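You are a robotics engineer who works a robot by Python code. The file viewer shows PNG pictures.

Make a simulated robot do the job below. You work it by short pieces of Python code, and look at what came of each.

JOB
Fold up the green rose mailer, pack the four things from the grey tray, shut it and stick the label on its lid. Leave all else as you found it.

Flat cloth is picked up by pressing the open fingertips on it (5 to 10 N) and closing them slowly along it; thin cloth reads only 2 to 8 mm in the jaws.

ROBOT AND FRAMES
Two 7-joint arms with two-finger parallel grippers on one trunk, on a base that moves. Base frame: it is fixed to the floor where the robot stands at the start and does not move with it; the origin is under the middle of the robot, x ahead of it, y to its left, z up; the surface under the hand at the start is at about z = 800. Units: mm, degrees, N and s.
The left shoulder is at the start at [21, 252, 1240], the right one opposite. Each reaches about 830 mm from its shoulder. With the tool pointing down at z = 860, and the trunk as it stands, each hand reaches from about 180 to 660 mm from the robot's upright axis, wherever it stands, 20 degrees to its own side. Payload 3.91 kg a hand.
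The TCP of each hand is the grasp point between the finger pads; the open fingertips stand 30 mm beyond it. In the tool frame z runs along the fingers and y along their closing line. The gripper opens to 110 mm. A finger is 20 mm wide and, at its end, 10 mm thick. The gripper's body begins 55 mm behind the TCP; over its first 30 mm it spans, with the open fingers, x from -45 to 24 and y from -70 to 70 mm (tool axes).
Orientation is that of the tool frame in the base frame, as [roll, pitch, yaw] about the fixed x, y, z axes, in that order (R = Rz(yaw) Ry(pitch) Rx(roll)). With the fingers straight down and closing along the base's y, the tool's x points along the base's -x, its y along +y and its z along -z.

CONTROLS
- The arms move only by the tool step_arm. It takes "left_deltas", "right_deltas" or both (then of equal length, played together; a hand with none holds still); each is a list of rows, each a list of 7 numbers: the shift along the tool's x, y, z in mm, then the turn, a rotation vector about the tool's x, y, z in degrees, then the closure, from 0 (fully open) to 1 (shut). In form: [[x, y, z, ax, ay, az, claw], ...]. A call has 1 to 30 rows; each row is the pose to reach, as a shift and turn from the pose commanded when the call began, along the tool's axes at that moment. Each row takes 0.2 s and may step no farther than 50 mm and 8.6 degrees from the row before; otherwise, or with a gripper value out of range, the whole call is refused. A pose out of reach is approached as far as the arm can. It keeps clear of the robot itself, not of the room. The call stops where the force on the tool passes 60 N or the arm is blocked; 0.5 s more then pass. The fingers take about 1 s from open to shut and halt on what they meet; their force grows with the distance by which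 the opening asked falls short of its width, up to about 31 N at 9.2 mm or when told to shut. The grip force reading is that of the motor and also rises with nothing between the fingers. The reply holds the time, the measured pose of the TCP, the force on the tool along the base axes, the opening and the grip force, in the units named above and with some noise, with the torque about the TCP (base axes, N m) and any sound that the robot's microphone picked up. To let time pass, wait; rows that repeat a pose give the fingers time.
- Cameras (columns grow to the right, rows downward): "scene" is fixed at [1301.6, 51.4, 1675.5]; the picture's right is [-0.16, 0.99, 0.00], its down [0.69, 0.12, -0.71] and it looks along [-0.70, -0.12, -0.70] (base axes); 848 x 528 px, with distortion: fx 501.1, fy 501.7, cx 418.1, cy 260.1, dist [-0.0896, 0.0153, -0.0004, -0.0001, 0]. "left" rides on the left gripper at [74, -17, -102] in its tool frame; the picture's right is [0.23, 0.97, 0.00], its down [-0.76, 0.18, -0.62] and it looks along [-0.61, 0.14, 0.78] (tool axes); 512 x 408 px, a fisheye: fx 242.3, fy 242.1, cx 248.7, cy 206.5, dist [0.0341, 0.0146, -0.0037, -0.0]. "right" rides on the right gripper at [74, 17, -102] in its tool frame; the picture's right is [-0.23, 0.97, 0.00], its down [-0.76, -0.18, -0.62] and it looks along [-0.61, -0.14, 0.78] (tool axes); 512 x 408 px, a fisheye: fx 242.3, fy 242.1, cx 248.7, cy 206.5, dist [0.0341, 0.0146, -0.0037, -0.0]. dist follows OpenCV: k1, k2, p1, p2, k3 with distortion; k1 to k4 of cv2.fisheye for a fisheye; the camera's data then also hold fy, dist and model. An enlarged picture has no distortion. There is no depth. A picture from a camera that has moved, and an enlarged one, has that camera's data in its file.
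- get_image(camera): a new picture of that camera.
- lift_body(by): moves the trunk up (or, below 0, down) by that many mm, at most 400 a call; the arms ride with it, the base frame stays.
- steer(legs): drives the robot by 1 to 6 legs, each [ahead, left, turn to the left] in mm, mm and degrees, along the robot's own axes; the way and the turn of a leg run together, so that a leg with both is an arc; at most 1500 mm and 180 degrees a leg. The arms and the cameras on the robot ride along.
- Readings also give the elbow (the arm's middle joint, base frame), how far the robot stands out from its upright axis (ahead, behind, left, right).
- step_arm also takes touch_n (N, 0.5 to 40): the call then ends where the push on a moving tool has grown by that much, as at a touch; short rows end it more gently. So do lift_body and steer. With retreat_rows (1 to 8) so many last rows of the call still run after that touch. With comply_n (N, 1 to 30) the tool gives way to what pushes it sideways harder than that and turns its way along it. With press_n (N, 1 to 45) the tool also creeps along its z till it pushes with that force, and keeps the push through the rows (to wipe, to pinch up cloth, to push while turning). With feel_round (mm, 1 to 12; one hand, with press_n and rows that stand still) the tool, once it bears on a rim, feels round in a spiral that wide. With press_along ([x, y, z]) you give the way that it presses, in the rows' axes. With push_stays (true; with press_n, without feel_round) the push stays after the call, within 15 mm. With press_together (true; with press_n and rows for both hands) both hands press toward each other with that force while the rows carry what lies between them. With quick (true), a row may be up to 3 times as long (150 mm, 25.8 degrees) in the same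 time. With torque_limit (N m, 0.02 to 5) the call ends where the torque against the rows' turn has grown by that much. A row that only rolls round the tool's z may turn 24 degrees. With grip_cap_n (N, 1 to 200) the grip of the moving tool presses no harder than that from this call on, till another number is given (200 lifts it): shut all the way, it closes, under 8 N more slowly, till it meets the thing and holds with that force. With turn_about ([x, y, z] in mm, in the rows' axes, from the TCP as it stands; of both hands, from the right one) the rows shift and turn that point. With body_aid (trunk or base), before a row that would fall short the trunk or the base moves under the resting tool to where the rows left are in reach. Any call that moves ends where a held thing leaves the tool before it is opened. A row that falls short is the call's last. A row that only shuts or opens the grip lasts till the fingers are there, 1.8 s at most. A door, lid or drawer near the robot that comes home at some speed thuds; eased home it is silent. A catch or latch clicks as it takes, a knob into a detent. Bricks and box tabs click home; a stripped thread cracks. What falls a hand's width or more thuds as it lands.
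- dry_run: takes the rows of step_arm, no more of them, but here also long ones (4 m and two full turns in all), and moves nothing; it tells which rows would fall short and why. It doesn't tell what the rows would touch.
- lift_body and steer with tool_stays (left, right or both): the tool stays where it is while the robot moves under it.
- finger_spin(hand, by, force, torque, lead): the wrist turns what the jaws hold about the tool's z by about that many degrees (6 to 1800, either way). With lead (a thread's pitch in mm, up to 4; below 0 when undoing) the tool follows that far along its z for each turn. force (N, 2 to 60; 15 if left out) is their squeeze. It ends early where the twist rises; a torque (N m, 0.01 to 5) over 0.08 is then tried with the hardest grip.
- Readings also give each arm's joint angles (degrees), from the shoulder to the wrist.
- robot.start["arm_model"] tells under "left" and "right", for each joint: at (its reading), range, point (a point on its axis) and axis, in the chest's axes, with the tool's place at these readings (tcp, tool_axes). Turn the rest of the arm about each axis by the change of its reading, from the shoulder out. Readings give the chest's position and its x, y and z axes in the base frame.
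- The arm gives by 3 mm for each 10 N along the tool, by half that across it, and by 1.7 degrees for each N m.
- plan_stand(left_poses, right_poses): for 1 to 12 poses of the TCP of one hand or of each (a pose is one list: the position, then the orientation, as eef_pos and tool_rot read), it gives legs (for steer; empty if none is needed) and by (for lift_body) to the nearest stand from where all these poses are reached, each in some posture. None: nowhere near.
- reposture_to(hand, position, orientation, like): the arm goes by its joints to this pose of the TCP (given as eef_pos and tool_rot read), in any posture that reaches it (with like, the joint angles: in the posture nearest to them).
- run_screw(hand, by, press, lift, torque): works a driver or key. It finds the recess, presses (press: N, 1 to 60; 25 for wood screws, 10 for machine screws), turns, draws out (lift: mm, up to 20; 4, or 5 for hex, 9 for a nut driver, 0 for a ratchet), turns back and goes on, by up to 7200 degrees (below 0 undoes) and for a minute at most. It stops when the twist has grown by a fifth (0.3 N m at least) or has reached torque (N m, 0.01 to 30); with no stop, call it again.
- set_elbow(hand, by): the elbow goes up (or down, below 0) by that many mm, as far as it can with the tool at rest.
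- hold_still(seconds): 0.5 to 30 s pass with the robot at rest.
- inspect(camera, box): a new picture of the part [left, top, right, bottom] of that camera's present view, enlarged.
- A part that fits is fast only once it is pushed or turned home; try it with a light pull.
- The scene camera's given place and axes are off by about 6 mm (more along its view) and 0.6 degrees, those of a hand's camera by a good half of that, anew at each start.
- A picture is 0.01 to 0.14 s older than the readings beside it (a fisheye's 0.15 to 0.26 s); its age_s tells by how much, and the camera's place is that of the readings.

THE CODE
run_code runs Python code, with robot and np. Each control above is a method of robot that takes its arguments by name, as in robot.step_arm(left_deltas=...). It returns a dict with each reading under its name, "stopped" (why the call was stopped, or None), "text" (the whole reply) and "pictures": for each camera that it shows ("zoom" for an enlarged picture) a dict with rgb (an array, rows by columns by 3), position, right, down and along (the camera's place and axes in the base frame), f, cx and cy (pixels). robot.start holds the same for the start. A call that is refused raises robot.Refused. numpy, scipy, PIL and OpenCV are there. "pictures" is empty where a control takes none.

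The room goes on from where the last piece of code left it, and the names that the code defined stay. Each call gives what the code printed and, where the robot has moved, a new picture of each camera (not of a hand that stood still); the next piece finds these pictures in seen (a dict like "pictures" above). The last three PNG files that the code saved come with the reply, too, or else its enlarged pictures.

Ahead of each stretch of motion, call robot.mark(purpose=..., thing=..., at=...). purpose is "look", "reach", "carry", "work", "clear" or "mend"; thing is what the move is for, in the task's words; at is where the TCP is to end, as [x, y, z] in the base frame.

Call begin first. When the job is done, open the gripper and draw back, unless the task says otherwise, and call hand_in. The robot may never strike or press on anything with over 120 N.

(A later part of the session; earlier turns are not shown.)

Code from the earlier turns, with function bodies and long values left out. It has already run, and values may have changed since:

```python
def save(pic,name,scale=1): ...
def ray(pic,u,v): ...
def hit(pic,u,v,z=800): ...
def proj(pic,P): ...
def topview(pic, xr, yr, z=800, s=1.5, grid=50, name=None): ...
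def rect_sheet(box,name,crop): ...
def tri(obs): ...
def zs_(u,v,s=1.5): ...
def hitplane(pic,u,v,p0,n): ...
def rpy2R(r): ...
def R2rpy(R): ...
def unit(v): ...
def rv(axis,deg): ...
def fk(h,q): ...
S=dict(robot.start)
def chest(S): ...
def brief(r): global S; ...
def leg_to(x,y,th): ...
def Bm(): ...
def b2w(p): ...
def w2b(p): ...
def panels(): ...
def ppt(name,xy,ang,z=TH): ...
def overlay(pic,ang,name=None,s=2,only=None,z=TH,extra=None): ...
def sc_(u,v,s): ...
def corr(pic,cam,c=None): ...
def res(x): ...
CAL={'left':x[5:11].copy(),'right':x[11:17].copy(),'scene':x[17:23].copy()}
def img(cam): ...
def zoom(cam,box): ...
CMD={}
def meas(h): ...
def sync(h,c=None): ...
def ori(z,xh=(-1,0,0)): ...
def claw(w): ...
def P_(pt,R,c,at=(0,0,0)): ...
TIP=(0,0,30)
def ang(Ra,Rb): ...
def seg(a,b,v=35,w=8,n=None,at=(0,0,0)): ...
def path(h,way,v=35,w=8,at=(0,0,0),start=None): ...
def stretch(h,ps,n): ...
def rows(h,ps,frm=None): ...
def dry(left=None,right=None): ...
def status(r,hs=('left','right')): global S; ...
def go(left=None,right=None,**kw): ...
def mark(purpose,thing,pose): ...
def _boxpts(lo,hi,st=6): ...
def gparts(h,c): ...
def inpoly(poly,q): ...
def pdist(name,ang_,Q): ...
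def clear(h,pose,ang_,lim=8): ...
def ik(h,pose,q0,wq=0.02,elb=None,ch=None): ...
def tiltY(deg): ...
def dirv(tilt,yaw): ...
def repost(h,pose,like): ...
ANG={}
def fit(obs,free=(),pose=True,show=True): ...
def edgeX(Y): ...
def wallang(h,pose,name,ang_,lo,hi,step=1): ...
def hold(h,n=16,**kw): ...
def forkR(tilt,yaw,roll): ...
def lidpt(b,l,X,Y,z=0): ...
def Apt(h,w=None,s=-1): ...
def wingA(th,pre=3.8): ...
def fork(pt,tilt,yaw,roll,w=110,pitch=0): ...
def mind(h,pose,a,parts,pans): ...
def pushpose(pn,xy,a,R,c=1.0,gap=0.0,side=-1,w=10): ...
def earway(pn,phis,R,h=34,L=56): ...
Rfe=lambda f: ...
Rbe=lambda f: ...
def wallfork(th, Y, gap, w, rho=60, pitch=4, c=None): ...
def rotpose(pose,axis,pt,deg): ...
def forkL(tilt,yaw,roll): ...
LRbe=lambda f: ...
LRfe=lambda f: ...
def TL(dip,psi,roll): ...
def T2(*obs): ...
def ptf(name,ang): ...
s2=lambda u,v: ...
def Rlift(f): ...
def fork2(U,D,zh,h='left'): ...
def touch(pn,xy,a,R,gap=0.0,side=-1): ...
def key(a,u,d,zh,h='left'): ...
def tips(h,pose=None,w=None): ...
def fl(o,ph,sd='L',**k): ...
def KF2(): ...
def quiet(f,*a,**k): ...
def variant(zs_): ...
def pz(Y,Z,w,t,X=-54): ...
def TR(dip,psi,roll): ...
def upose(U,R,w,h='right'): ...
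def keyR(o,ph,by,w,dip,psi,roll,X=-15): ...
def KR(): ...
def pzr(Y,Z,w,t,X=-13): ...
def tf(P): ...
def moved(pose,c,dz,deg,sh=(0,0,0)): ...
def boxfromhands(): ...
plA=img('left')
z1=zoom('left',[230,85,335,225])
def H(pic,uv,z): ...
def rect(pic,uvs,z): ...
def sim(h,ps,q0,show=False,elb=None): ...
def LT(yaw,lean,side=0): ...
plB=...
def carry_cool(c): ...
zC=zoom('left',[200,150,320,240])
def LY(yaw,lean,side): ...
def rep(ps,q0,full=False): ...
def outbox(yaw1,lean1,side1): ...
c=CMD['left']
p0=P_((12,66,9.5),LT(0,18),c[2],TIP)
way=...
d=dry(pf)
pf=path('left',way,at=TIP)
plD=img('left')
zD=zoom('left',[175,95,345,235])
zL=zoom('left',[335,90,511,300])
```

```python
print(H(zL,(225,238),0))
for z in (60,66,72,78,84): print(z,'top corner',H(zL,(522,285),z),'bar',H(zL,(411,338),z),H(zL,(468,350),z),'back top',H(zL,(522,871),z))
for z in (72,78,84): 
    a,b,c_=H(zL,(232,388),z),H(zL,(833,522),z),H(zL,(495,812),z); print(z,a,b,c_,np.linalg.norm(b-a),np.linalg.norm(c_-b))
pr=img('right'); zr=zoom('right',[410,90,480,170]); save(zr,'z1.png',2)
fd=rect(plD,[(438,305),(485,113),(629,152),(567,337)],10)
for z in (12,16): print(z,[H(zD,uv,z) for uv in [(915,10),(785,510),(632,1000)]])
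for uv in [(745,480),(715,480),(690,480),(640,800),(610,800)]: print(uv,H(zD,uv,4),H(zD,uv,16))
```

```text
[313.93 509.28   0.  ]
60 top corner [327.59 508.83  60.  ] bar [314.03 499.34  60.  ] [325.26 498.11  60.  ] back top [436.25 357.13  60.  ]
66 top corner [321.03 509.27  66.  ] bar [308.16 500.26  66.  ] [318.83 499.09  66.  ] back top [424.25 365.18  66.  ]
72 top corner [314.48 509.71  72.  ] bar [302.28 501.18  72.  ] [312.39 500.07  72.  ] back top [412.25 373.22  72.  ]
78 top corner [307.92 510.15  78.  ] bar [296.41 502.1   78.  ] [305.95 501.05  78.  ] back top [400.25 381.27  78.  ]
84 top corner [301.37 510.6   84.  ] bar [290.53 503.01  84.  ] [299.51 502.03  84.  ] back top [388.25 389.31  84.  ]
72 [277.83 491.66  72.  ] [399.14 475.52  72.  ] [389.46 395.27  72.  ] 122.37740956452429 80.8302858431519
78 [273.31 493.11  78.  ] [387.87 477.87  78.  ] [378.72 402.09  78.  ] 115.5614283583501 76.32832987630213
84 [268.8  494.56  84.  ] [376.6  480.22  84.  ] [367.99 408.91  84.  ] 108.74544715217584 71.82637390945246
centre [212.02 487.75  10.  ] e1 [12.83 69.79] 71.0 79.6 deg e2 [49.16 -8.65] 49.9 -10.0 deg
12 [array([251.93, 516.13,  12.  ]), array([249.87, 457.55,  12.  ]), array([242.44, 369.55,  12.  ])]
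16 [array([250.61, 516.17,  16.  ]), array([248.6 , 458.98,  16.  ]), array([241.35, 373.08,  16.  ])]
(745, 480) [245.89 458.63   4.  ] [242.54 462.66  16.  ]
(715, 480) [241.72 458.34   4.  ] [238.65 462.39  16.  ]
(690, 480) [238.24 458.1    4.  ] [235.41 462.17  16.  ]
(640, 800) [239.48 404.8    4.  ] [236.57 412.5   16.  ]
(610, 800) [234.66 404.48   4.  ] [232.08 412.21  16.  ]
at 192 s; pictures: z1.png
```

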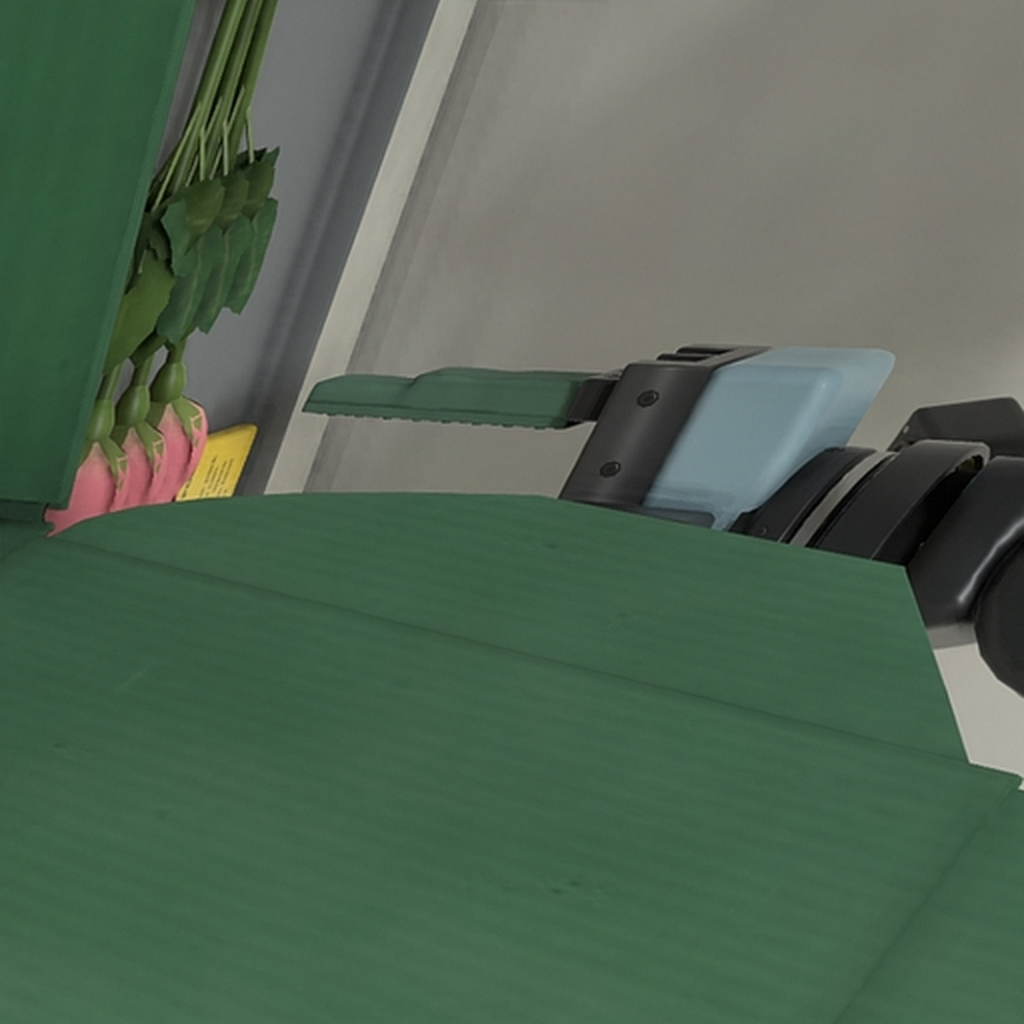

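```python
p,R=meas('left'); w=S['left_width']
for s in (1,-1):
    for sx in (1,-1): print(s,sx,np.round((proj(zD,p+R@np.array([sx*10,s*w/2,30]))+0.5)*2-0.5),w2b(p+R@np.array([sx*10,s*w/2,30])))
```

```text
1 1 [705. 551.] [232.15 463.32  43.09]
1 -1 [646. 693.] [228.86 443.74  40.68]
-1 1 [112. 421.] [167.44 474.    44.57]
-1 -1 [ 97. 583.] [164.15 454.42  42.16]
at 192 s; pictures: none, as the robot has not moved
```

```python
raw=robot.get_image(camera='left')['pictures']['left']; cr=corr(raw,'left'); print(CAL)
for nm,pic in (('raw',raw),('corr',cr)):
    print(nm,[np.round((proj(pic,p+R@np.array([sx*10,s*w/2,30]))+0.5)*2-0.5) for s in (1,-1) for sx in (1,-1)],'mid',np.round((proj(pic,p+R@np.array([10,0,30]))+0.5)*2-0.5))
    print('  cam in tool',R.T@(np.array(pic['position'])-p))
overlay(cr,ANG,'z1.png',3,only=[],extra=[p+R@np.array([sx*10,s*(w/2+t),zz]) for s in (1,-1) for sx in (1,) for t in (0,10) for zz in (30,5,-20)]+[p+R@np.array([-10,s*w/2,30]) for s in (1,-1)])
```

```text
{'left': array([ 2.03,  0.34,  3.36, -0.23,  0.52, -0.06]), 'right': array([ 1.5 ,  2.12, -0.69, -0.25, -0.05,  0.03]), 'scene': array([ 8.75, -5.33, -0.7 ,  0.04,  0.48,  0.49])}
raw [array([603., 339.]), array([582., 389.]), array([395., 295.]), array([388., 351.])] mid [502. 316.]
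  cam in tool [  75.64  -16.51 -101.3 ]
corr [array([595., 334.]), array([574., 385.]), array([382., 289.]), array([375., 346.])] mid [491. 311.]
  cam in tool [ 73.8  -14.   -98.89]
at 192 s; pictures: z1.png
```

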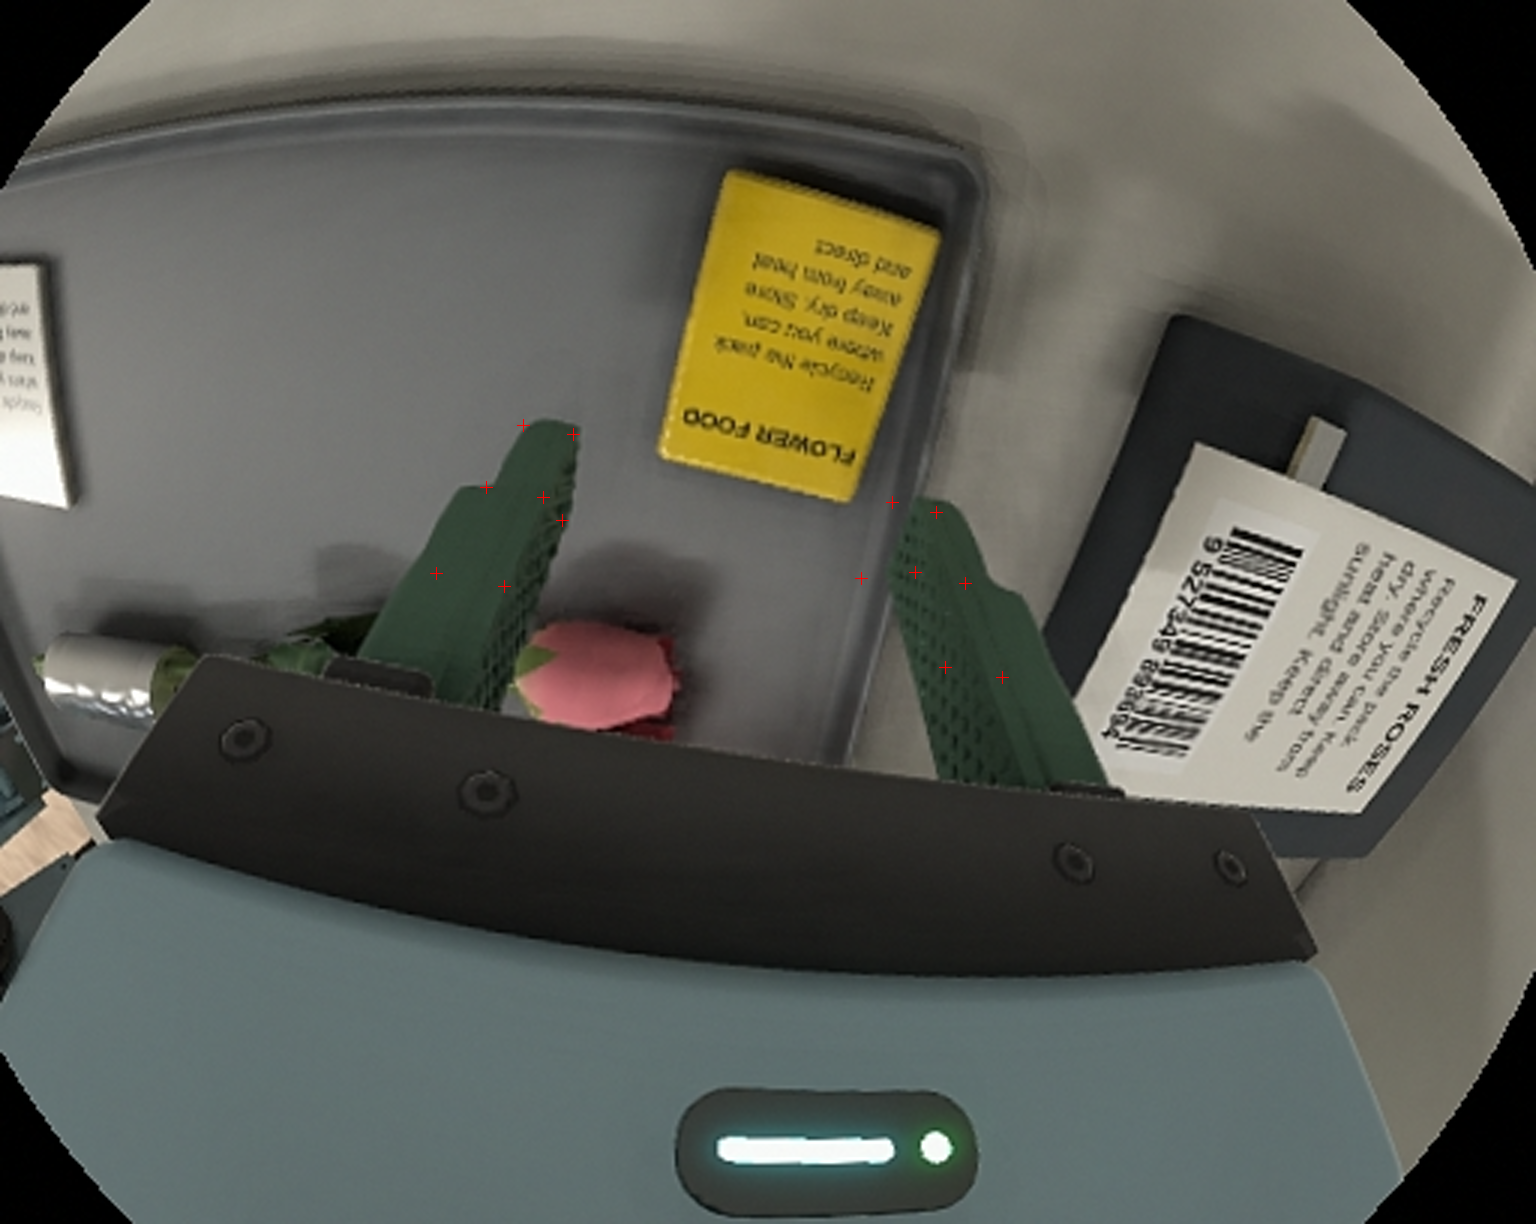

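```python
Rf=LY(-99,0,0)
pg=path('left',[P_((199.5,458.8,15),Rf,claw(60),TIP)],v=14,at=TIP)
r=go(pg)
r=robot.hold_still(seconds=0.5) if False else r
zE=zoom('left',[255,120,345,200]); save(zE,'z1.png',2); plE=img('left'); save(plE,'z2.png',2)
def toolfromcam(cam='left'):
    q=robot.get_image(camera=cam)['pictures'][cam]; sy=-17 if cam=='left' else 17
    R=meas(cam)[1]; return np.array(q['position'])-R@np.array([74,sy,-102]),R
p,R=toolfromcam(); print(w2b(p+30*R[:,2]))
```

```text
t=192.5 stopped: None {"left joints allow a turn about the tool's z of": [90.0, -250.0], 'stops so far': 3}
   left tcp(box) [199.76 456.87  47.1 ] tip [199.91 456.79  17.1 ] F(box) [ 0.01 -0.1  -0.3 ] w 59.8 g 0.0 dev [ 0.26 -1.93  2.1 ] 0.3 q [ 78.  46. -86.  63.  81. -71. -78.]
[199.11 457.72  16.22]
at 192 s; pictures: scene, left, z1.png, z2.png
```

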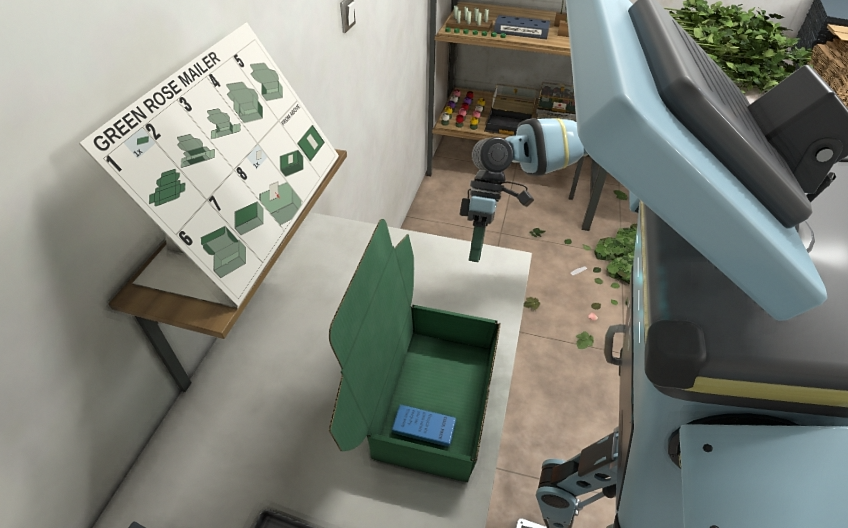

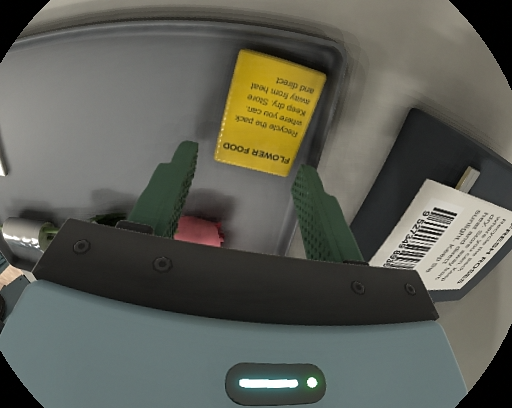

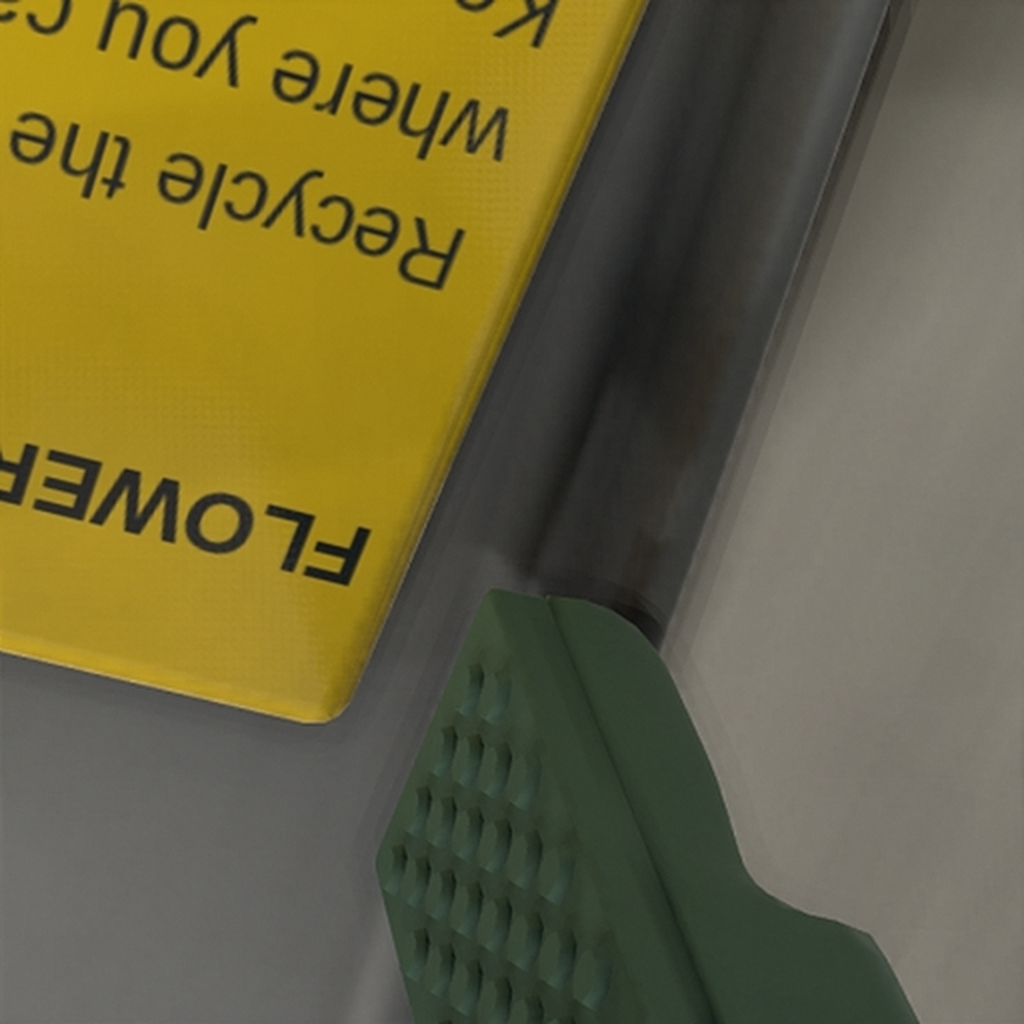

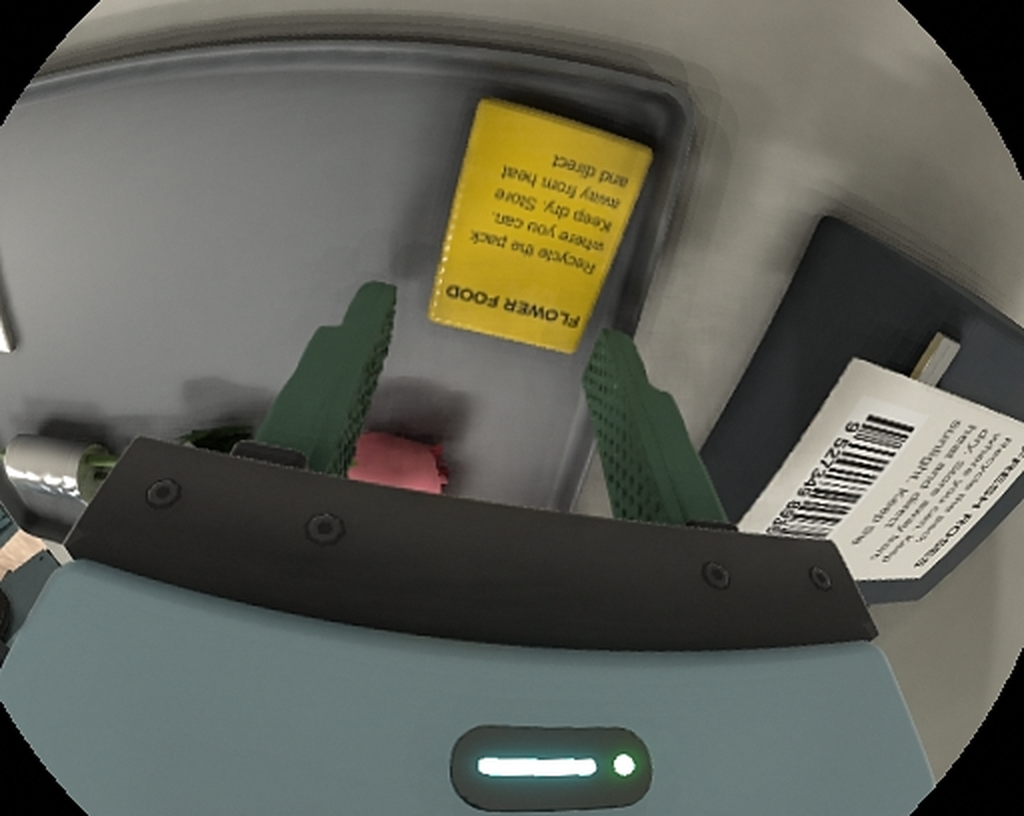

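```python
pg=[P_((196.3,461,13),Rf,claw(60),TIP)]+[P_((196,461.5,z),Rf,claw(60),TIP) for z in (11,9,7,5,3.5,2.5)]
mark('work','flower food, draw it out of the tray corner',pg[-1])
r=go(pg,touch_n=2.0); print(r['text'][-300:])
zE=zoom('left',[255,120,345,200]); save(zE,'z1.png',1)
p,R=toolfromcam(); print(w2b(p+30*R[:,2]))
```

```text
t=194.0 stopped: stopped in row 5 (left hand): the force on the tool changed by as much as was asked; the commanded pose now lies on the row's line, as far along as the tool got {"left joints allow a turn about the tool's z of": [90.0, -250.0], 'stops so far': 3, 'stopped in row 5 (left hand)': "the force on the tool changed by as much as was asked; the commanded pose now lies on the row's line, as far along as the tool got"}
   left tcp(box) [197.12 460.12  40.9 ] tip [197.18 460.16  10.9 ] F(box) [-0.82  0.12  0.  ] w 59.8 g 0.0 dev [ 1.12 -1.38  8.4 ] 0.1 q [ 78.  46. -86.  63.  81. -70. -79.]
ition: [896.5, 364.6, 1244.5]
chest axes: [[-0.1396, -0.9671, -0.2125], [0.9897, -0.1429, 0.0], [-0.0304, -0.2103, 0.9772]]
stops so far: 3
stopped in row 5 (left hand): the force on the tool changed by as much as was asked; the commanded pose now lies on the row's line, as far along as the tool got
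[195.78 460.26  10.1 ]
at 194 s; pictures: scene, left, z1.png
```

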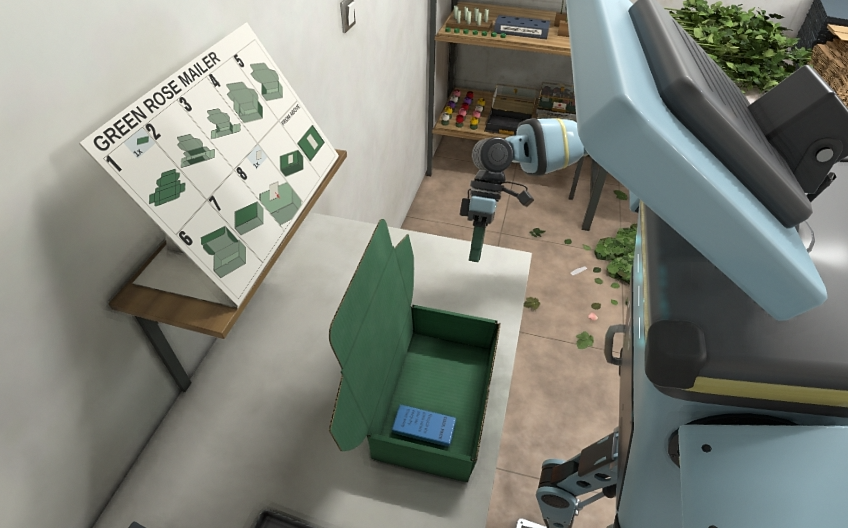

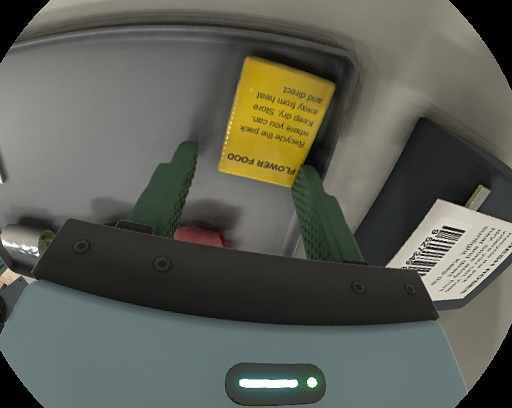

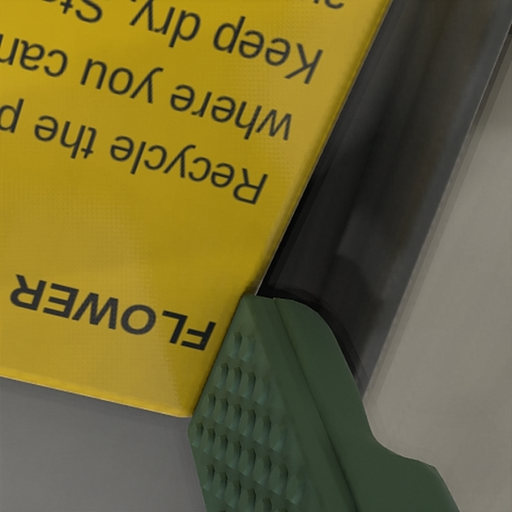

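```python
sync('left',claw(60)); c=CMD['left']; dirc=Bm()@np.array([-0.985,0.1,0])
pg=[c,c]+[(c[0]+dirc*s,c[1],c[2]) for s in (2,4,6,8,8.5)]
r=go(pg,press_n=3.0)
zE=zoom('left',[255,120,345,200]); save(zE,'z1.png',1); plE=img('left'); save(plE,'z2.png',2)
p,R=toolfromcam(); print(w2b(p+30*R[:,2]))
```

```text
t=195.7 stopped: None {"left joints allow a turn about the tool's z of": [90.0, -250.0], 'stops so far': 3}
   left tcp(box) [188.71 460.76  40.9 ] tip [188.85 460.68  10.9 ] F(box) [ 1.76 -0.52  3.6 ] w 60.0 g 1.0 dev [-0.04 -0.21  0.  ] 0.3 q [ 77.  48. -86.  66.  80. -70. -78.]
[186.34 460.74   9.82]
at 196 s; pictures: scene, left, z1.png, z2.png
```

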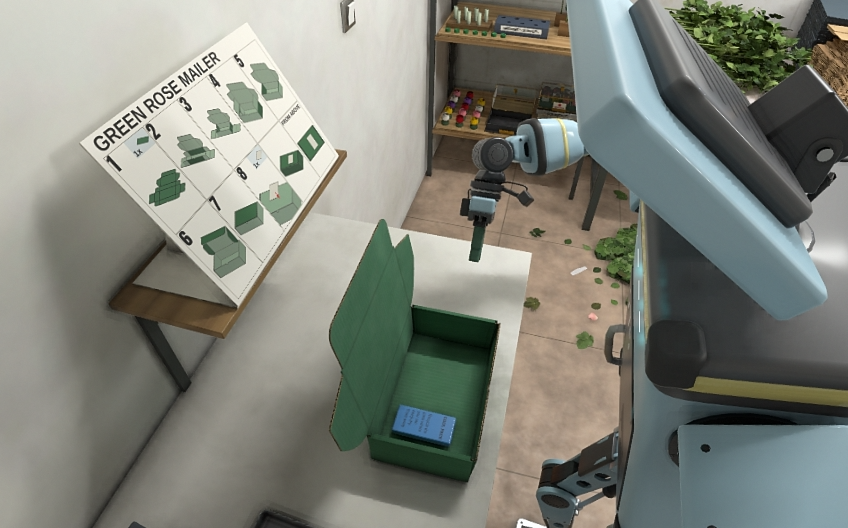

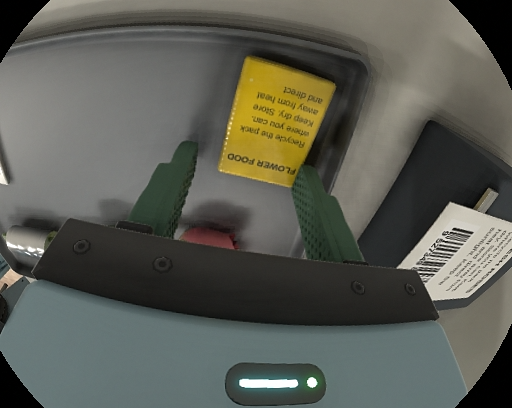

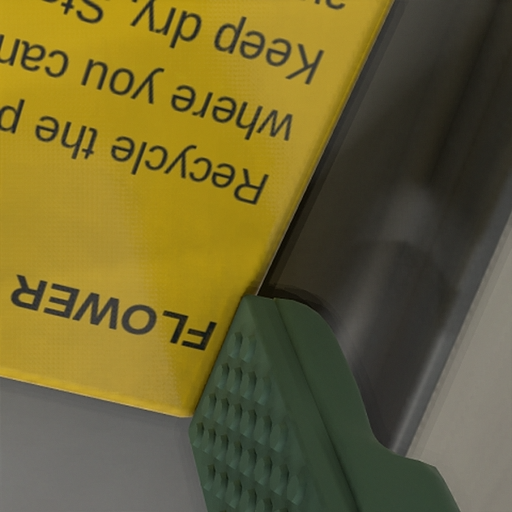

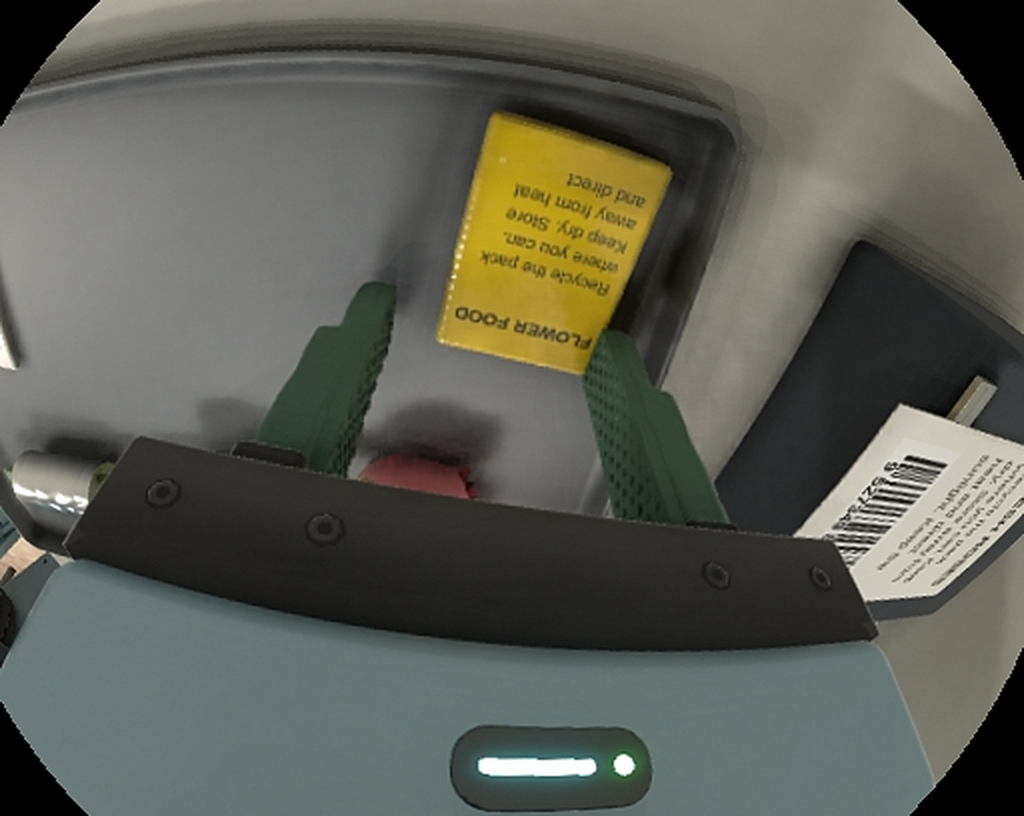

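```python
sync('left',claw(60)); t0=w2b(CMD['left'][0]+30*CMD['left'][1][:,2]); ex=np.array([0.985,-0.17,0]); ey=np.array([0.17,0.985,0]); Rb=Bm().T@CMD['left'][1]
def pf_(a,b,dz,w): return P_(t0+ex*a+ey*b+np.array([0,0,dz]),Rb,claw(w),TIP)
pg=[pf_(0,0,3.5,60),pf_(3,5,4.5,60),pf_(4.8,10,3,60),pf_(5,11,-1.5,60),pf_(5,11,-4.3,60),pf_(5,11,-4.3,60)]
mark('reach','flower food',pg[-1])
r=go(pg)
if w2b(meas('left')[0])[2]-30<8 and not r['stopped']:
    r=go([pf_(5,11,-4.3,38)],grip_cap_n=12)
zE=zoom('left',[175,95,345,235]); save(zE,'z1.png',1)
```

```text
t=197.1 stopped: None {"left joints allow a turn about the tool's z of": [90.0, -250.0], 'stops so far': 3}
   left tcp(box) [195.06 470.36  35.3 ] tip [195.05 470.31   5.3 ] F(box) [-0.28 -0.23 -0.6 ] w 59.6 g 0.0 dev [-0.44 -0.39 -1.3 ] 0.4 q [ 77.  46. -85.  61.  81. -70. -81.]
t=198.7 stopped: None {'left_mean force': [0.01, 0.1, 0.65], 'right_mean force': [0.12, 0.1, -0.24], "left joints allow a turn about the tool's z of": [90.0, -250.0], 'stops so far': 3}
   left tcp(box) [196.21 470.88  35.3 ] tip [196.25 470.82   5.3 ] F(box) [0.21 0.93 1.3 ] w 44.2 g 9.7 dev [ 0.71  0.14 -1.3 ] 0.3 q [ 77.  46. -85.  61.  81. -70. -81.]
at 199 s; pictures: scene, left, z1.png
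```

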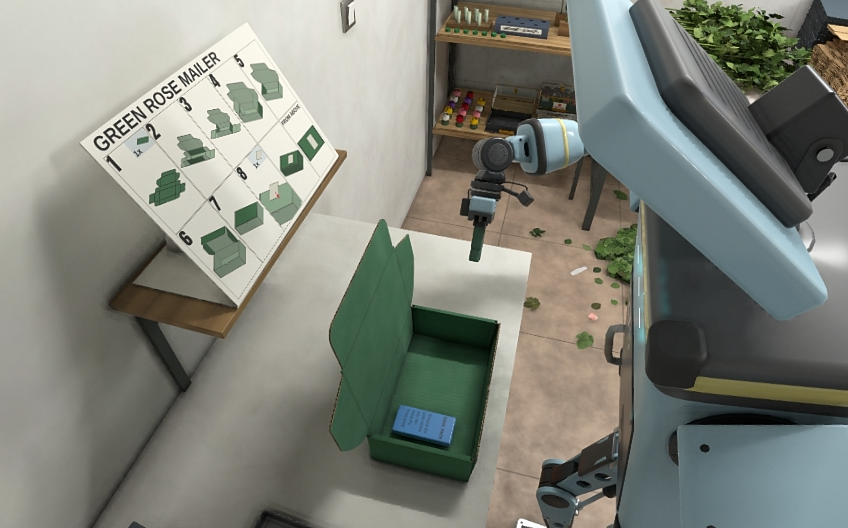

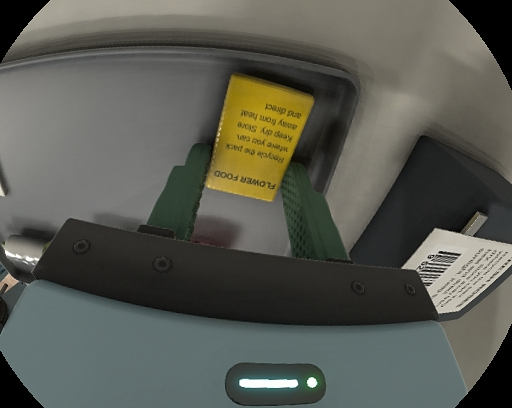

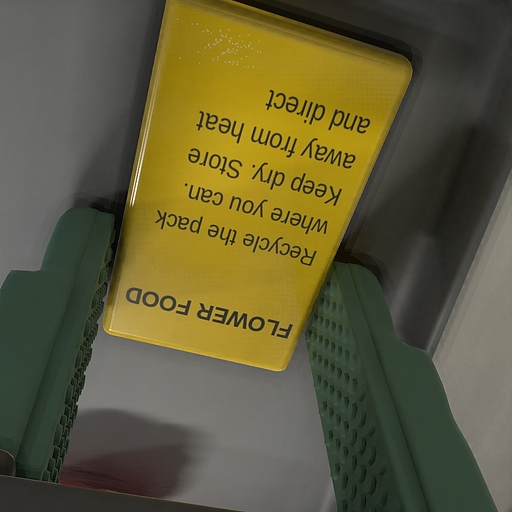

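```python
c=CMD['left'][2]; t0=w2b(CMD['left'][0]+30*CMD['left'][1][:,2])
way=[P_(t0+[-2,0,14],Rb,c,TIP)+(14,),P_(t0+[-18,-12,48],Rb,c,TIP)+(30,),P_((105,390,85),LY(-97,3,0),c,TIP)+(44,),P_((20,250,116),LY(-94,6,-3),c,TIP)+(48,),P_((5,140,120),LY(-92,6,-6),c,TIP)+(48,),P_((6,20,112),LY(-90,3,-5),c,TIP)+(44,),P_((10,-22,80),LY(-90,0,0),c,TIP)+(35,),P_((10,-27,22),LY(-90,0,0),c,TIP)+(30,),P_((10,-27,6.5),LY(-90,0,0),c,TIP)+(9,)]
pc=path('left',way,at=TIP); rep(pc,S['left_joint angles']); print([clear('left',p,ANG,8) for p in pc]); d=dry(pc)
if 'every row' in d['text']:
    mark('carry','flower food, into the mailer',pc[-1])
    r=go(pc); print(w2b(S['left_elbow']))
    pl=img('left'); save(pl,'z1.png',2)
```

```text
n 23 max elbow Y 588 min elbow Z 278 q6 min -91 q7 [-80.   4.] q4max 126 end [ 73.  -1. -93.  81.  62. -83.  -4.] [-36. 274. 278.]
[[], [], [], [], [], [], [], [], [], [], [], [], [], [], [], [], [], [], [], [], [], [], ['f+-base 4', 'f+-TABLE 6', 'f--base 4', 'f--TABLE 6']]
DRY: every row is in reach
t=203.8 stopped: None {"left joints allow a turn about the tool's z of": [170.0, -200.0], 'stops so far': 3}
   left tcp(box) [  9.07 -26.36  35.4 ] tip [  9.12 -26.36   5.4 ] F(box) [ 0.79  0.18 -0.2 ] w 43.3 g 10.0 dev [-0.93  0.64 -1.1 ] 0.3 q [ 73.  -1. -93.  80.  62. -83.  -3.]
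[-34.5  272.35 276.8 ]
at 204 s; pictures: scene, left, z1.png
```

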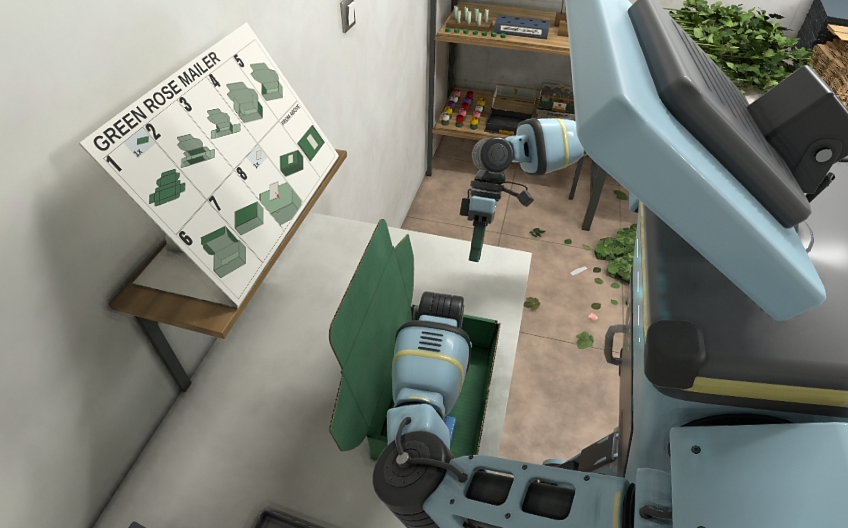

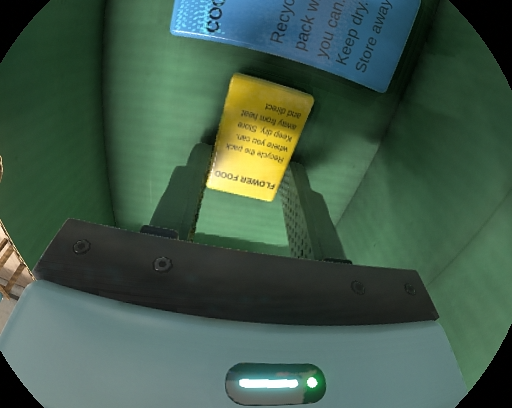

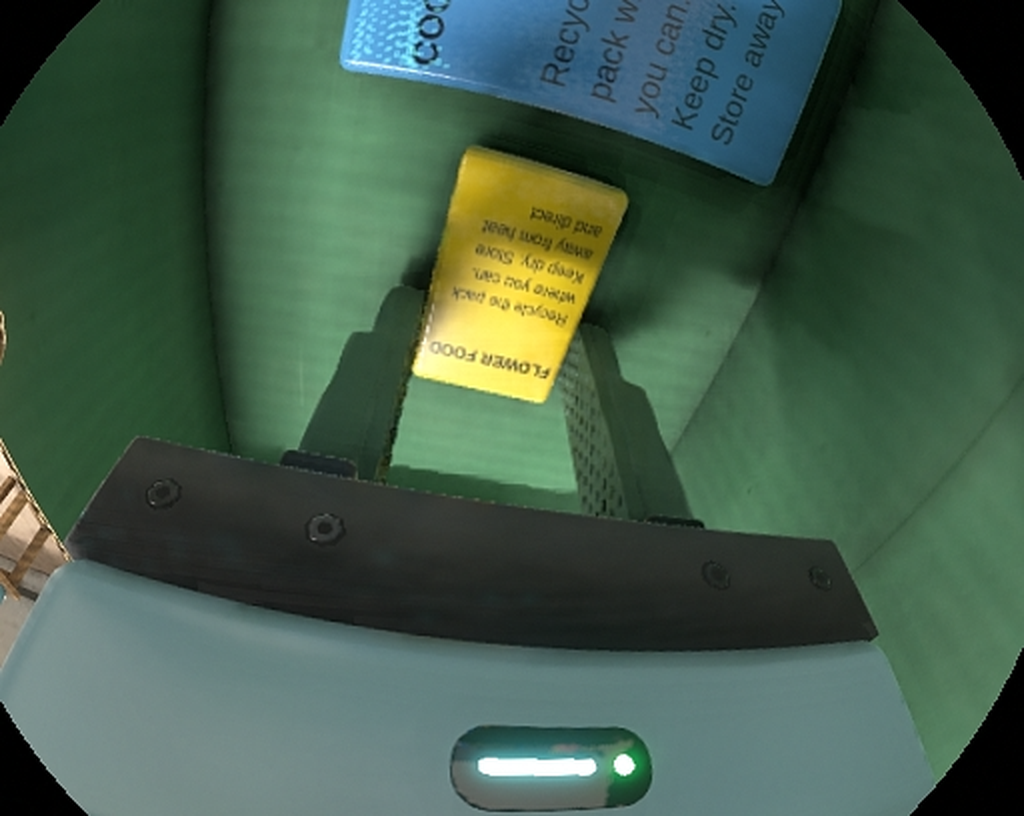

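```python
sync('left',CMD['left'][2]); c=CMD['left']; t0=w2b(c[0]+30*c[1][:,2]); Rb=Bm().T@c[1]
wayA=[(c[0],c[1],claw(58)),P_(t0+[0,0,25],Rb,claw(60),TIP)+(26,),P_((8,-18,75),LY(-90,0,-1),claw(64),TIP)+(48,),P_((3,30,112),LY(-91,3,-4),claw(68),TIP)+(48,),P_((-3,170,116),LY(-93,5,-2),claw(72),TIP)+(48,),P_((-15,260,85),LY(-95,3,2),claw(72),TIP)+(48,),P_((-25,345,66),LY(-97,0,5),claw(72),TIP)+(45,)]
pA=path('left',wayA,at=TIP); o=rep(pA,S['left_joint angles']); print([clear('left',p,ANG,8) for p in pA])
for ez in (260,230,200):
    q,e,el=ik('left',pA[-1],o[-1][0],elb=800+ez); print(np.round(q),el)
    for side in (0,8):
        pB=path('left',[P_((-38,450,50),LY(-98,0,6),claw(70),TIP),P_((-42,497,25),LY(-98.7,0,side),claw(70),TIP),P_((-42,497,5),LY(-98.7,0,side),claw(70),TIP)],at=TIP,start=pA[-1]); print('  side',side,end=' '); rep(pB,q)
```

```text
n 12 max elbow Y 597 min elbow Z 277 q6 min -91 q7 [-26.   3.] q4max 129 end [ 77.  63. -93. 128.  64. -82. -26.] [-151.  597.  363.]
[['f+-base 2', 'f+-TABLE 5', 'f--base 2', 'f--TABLE 5'], [], [], [], [], [], [], [], [], [], [], []]
[  39.   56.  -48.  128.   54. -101.  -38.] [-200.98  578.62  265.22]
  side 0 n 7 max elbow Y 647 min elbow Z 282 q6 min -97 q7 [-61. -40.] q4max 128 end [ 23.  80. -45. 115.  65. -65. -61.] [-274.  643.  366.]
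  side 8 n 7 max elbow Y 641 min elbow Z 282 q6 min -97 q7 [-54. -40.] q4max 128 end [ 26.  76. -46. 118.  55. -74. -54.] [-267.  637.  347.]
[  32.   51.  -38.  128.   50. -107.  -42.] [-215.92  563.29  235.88]
  side 0 n 7 max elbow Y 644 min elbow Z 252 q6 min -103 q7 [-63. -45.] q4max 128 end [  9.  76. -28. 115.  63. -70. -63.] [-289.  640.  344.]
  side 8 n 7 max elbow Y 636 min elbow Z 252 q6 min -103 q7 [-58. -45.] q4max 128 end [ 13.  72. -31. 118.  53. -79. -58.] [-283.  632.  323.]
[  26.   45.  -30.  128.   45. -112.  -47.] [-230.68  542.18  206.71]
  side 0 n 7 max elbow Y 628 min elbow Z 220 q6 min -109 q7 [-69. -50.] q4max 128 end [ -1.  66. -10. 115.  58. -80. -69.] [-315.  622.  295.]
  side 8 n 7 max elbow Y 622 min elbow Z 220 q6 min -109 q7 [-64. -50.] q4max 128 end [  4.  64. -16. 118.  49. -86. -64.] [-305.  616.  284.]
at 204 s; pictures: none, as the robot has not moved
```

```python
def outway(yaws,end):
    y1,y2,y3,y4=yaws
    return [(c[0],c[1],claw(58)),P_(t0+[0,0,25],Rb,claw(60),TIP)+(26,),P_((8,-18,75),LY(-90,0,-1),claw(70),TIP)+(48,),P_((3,30,112),LY(y1,3,-3),claw(85),TIP)+(48,),P_((-3,170,116),LY(y2,6,0),claw(96),TIP)+(48,),P_((-15,280,82),LY(y3,4,4),claw(96),TIP)+(48,),P_((-32,410,60),LY(y4,0,6),claw(96),TIP)+(45,)]+end
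for nm,yaws,end in [('-9',(-86,-70,-50,-25),[P_((-42,484,30),LY(-9,0,0),claw(96),TIP),P_((-42,484,5),LY(-9,0,0),claw(96),TIP)]),
                    ('-9 late',(-90,-90,-75,-35),[P_((-42,484,30),LY(-9,0,0),claw(96),TIP),P_((-42,484,5),LY(-9,0,0),claw(96),TIP)]),
                    ('-9 back',(-86,-70,-50,-25),[P_((-42,484,30),LY(-9,-12,0),claw(96),TIP),P_((-42,484,5),LY(-9,-12,0),claw(96),TIP)]),
                    ('81',(-80,-40,0,50),[P_((-42,484,30),LY(81,0,8),claw(96),TIP),P_((-42,484,5),LY(81,0,8),claw(96),TIP)])]:
    ps=path('left',outway(yaws,end),at=TIP); print(nm,end=' '); o=rep(ps,S['left_joint angles']); print([int(e[1]) for q,e in o])
```

```text
-9 n 19 max elbow Y 646 min elbow Z 277 q6 min -94 q7 [-3. 35.] q4max 130 end [ 60.  81. -86. 116.  66. -60.  34.] [-250.  643.  388.]
[274, 277, 293, 322, 349, 392, 435, 477, 506, 534, 559, 580, 598, 613, 625, 635, 641, 646, 643]
-9 late n 22 max elbow Y 646 min elbow Z 277 q6 min -92 q7 [-3. 35.] q4max 130 end [ 63.  81. -89. 116.  66. -60.  35.] [-249.  643.  390.]
[274, 277, 293, 321, 349, 392, 435, 477, 507, 534, 559, 573, 586, 598, 609, 618, 625, 632, 638, 643, 646, 643]
-9 back n 19 max elbow Y 636 min elbow Z 277 q6 min -94 q7 [-3. 35.] q4max 130 end [ 63.  75. -84. 108.  77. -72.  27.] [-222.  632.  371.]
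[274, 277, 293, 322, 349, 392, 435, 477, 506, 534, 559, 580, 598, 613, 625, 630, 634, 636, 631]
81 n 27 max elbow Y 641 min elbow Z 277 q6 min -97 q7 [ -3. 131.] q4max 130 end [ 47.  78. -70. 119.  56. -71. 131.] [-246.  637.  364.]
[274, 277, 293, 322, 349, 375, 401, 426, 451, 475, 493, 510, 526, 542, 557, 569, 580, 591, 601, 609, 617, 624, 630, 634, 638, 641, 637]
at 204 s; pictures: none, as the robot has not moved
```

```python
def jsim(h,qa,qb,c_,n=12,A=None):
    cp,cR=chest(S); out=[]
    for s in np.linspace(0,1,n+1):
        q=np.array(qa)*(1-s)+np.array(qb)*s; p,R,pp=fk(h,q); pose=(cp+cR@p,cR@R,c_)
        print(np.round(w2b(pose[0]+30*pose[1][:,2])),'z',(Bm().T@pose[1])[:,2],'elbow',np.round(w2b(cp+cR@pp[3])),clear(h,pose,ANG if A is None else A,15))
wayA=[(c[0],c[1],claw(58)),P_(t0+[0,0,25],Rb,claw(62),TIP)+(26,),P_((8,-18,75),LY(-90,0,-1),claw(68),TIP)+(49,),P_((3,30,114),LY(-91,3,-4),claw(72),TIP)+(48,),P_((-3,170,120),LY(-93,5,-2),claw(72),TIP)+(48,)]
pA=path('left',wayA,at=TIP); o=rep(pA,S['left_joint angles'])
pre=P_((-42,490,45),LY(-98.7,0,0),claw(72),TIP)
qb,e,el=ik('left',pre,[5,45,-10,116,45,-95,-70],elb=800+185); print(np.round(qb),e,el)
jsim('left',o[-1][0],qb,claw(72))
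rep(path('left',[P_((-42,490,5),LY(-98.7,0,0),claw(72),TIP)],at=TIP,start=pre),qb);
```

```text
n 8 max elbow Y 485 min elbow Z 277 q6 min -91 q7 [-3.  3.] q4max 125 end [ 81.  37. -87. 125.  66. -90.  -3.] [-50. 485. 338.]
[   1.   40.   12.  120.   44. -109.  -85.] 0.004698148788922108 [-336.48  538.96  186.43]
[ -3. 170. 120.] z [ 0.09 -0.03 -1.  ] elbow [-50. 485. 338.] []
[  3. 162. 124.] z [ 0.09 -0.1  -0.99] elbow [-63. 487. 312.] []
[ 10. 160. 126.] z [ 0.09 -0.15 -0.98] elbow [-78. 490. 287.] []
[ 19. 167. 127.] z [ 0.09 -0.19 -0.98] elbow [-96. 493. 265.] []
[ 28. 180. 124.] z [ 0.1  -0.22 -0.97] elbow [-117.  497.  245.] []
[ 35. 201. 119.] z [ 0.11 -0.24 -0.97] elbow [-140.  501.  227.] []
[ 40. 228. 111.] z [ 0.12 -0.24 -0.96] elbow [-164.  506.  211.] []
[ 41. 262. 100.] z [ 0.12 -0.22 -0.97] elbow [-191.  511.  199.] []
[ 37. 301.  87.] z [ 0.11 -0.2  -0.97] elbow [-218.  517.  190.] []
[ 27. 344.  74.] z [ 0.1  -0.16 -0.98] elbow [-247.  522.  184.] []
[ 11. 391.  61.] z [ 0.08 -0.12 -0.99] elbow [-277.  528.  181.] []
[-12. 440.  51.] z [ 0.04 -0.06 -1.  ] elbow [-307.  533.  182.] []
[-42. 490.  45.] z [ 0.  0. -1.] elbow [-336.  539.  186.] []
n 2 max elbow Y 535 min elbow Z 180 q6 min -106 q7 [-87. -86.] q4max 118 end [  -1.   38.    9.  116.   40. -103.  -87.] [-345.  531.  180.]
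at 204 s; pictures: none, as the robot has not moved
```

```python
mark('clear','flower food',pA[-1])
r=go(pA)
if not r['stopped'] and np.abs(np.array(S['left_joint angles'])-o[-1][0]).max()<8:
    mark('reach','rose care card',P_((-42,490,5),LY(-98.7,0,0),0,TIP))
    r=repost('left',pre,qb); print(w2b(S['left_elbow']))
    plF=img('left'); save(plF,'z1.png',2)
```

```text
t=206.2 stopped: None {"left joints allow a turn about the tool's z of": [170.0, -190.0], 'stops so far': 3}
   left tcp(box) [ -3.71 171.37 149.2 ] tip [ -1.3  170.41 119.31] F(box) [ 0.24 -0.38  0.3 ] w 72.6 g 0.1 dev [ 1.9   0.33 -0.67] 0.4 q [ 80.  36. -86. 125.  66. -91.  -4.]
t=210.0 stopped: None {'stops so far': 3}
   left tcp(box) [-42.27 489.8   74.6 ] tip [-42.27 489.8   44.6 ] F(box) [0.32 0.84 0.  ] w 72.6 g 0.0 dev [-0.27 -0.2  -0.4 ] 0.1 q [  -0.   43.   10.  120.   46. -106.  -83.]
[-333.02  552.6   200.8 ]
at 210 s; pictures: scene, left, z1.png
```

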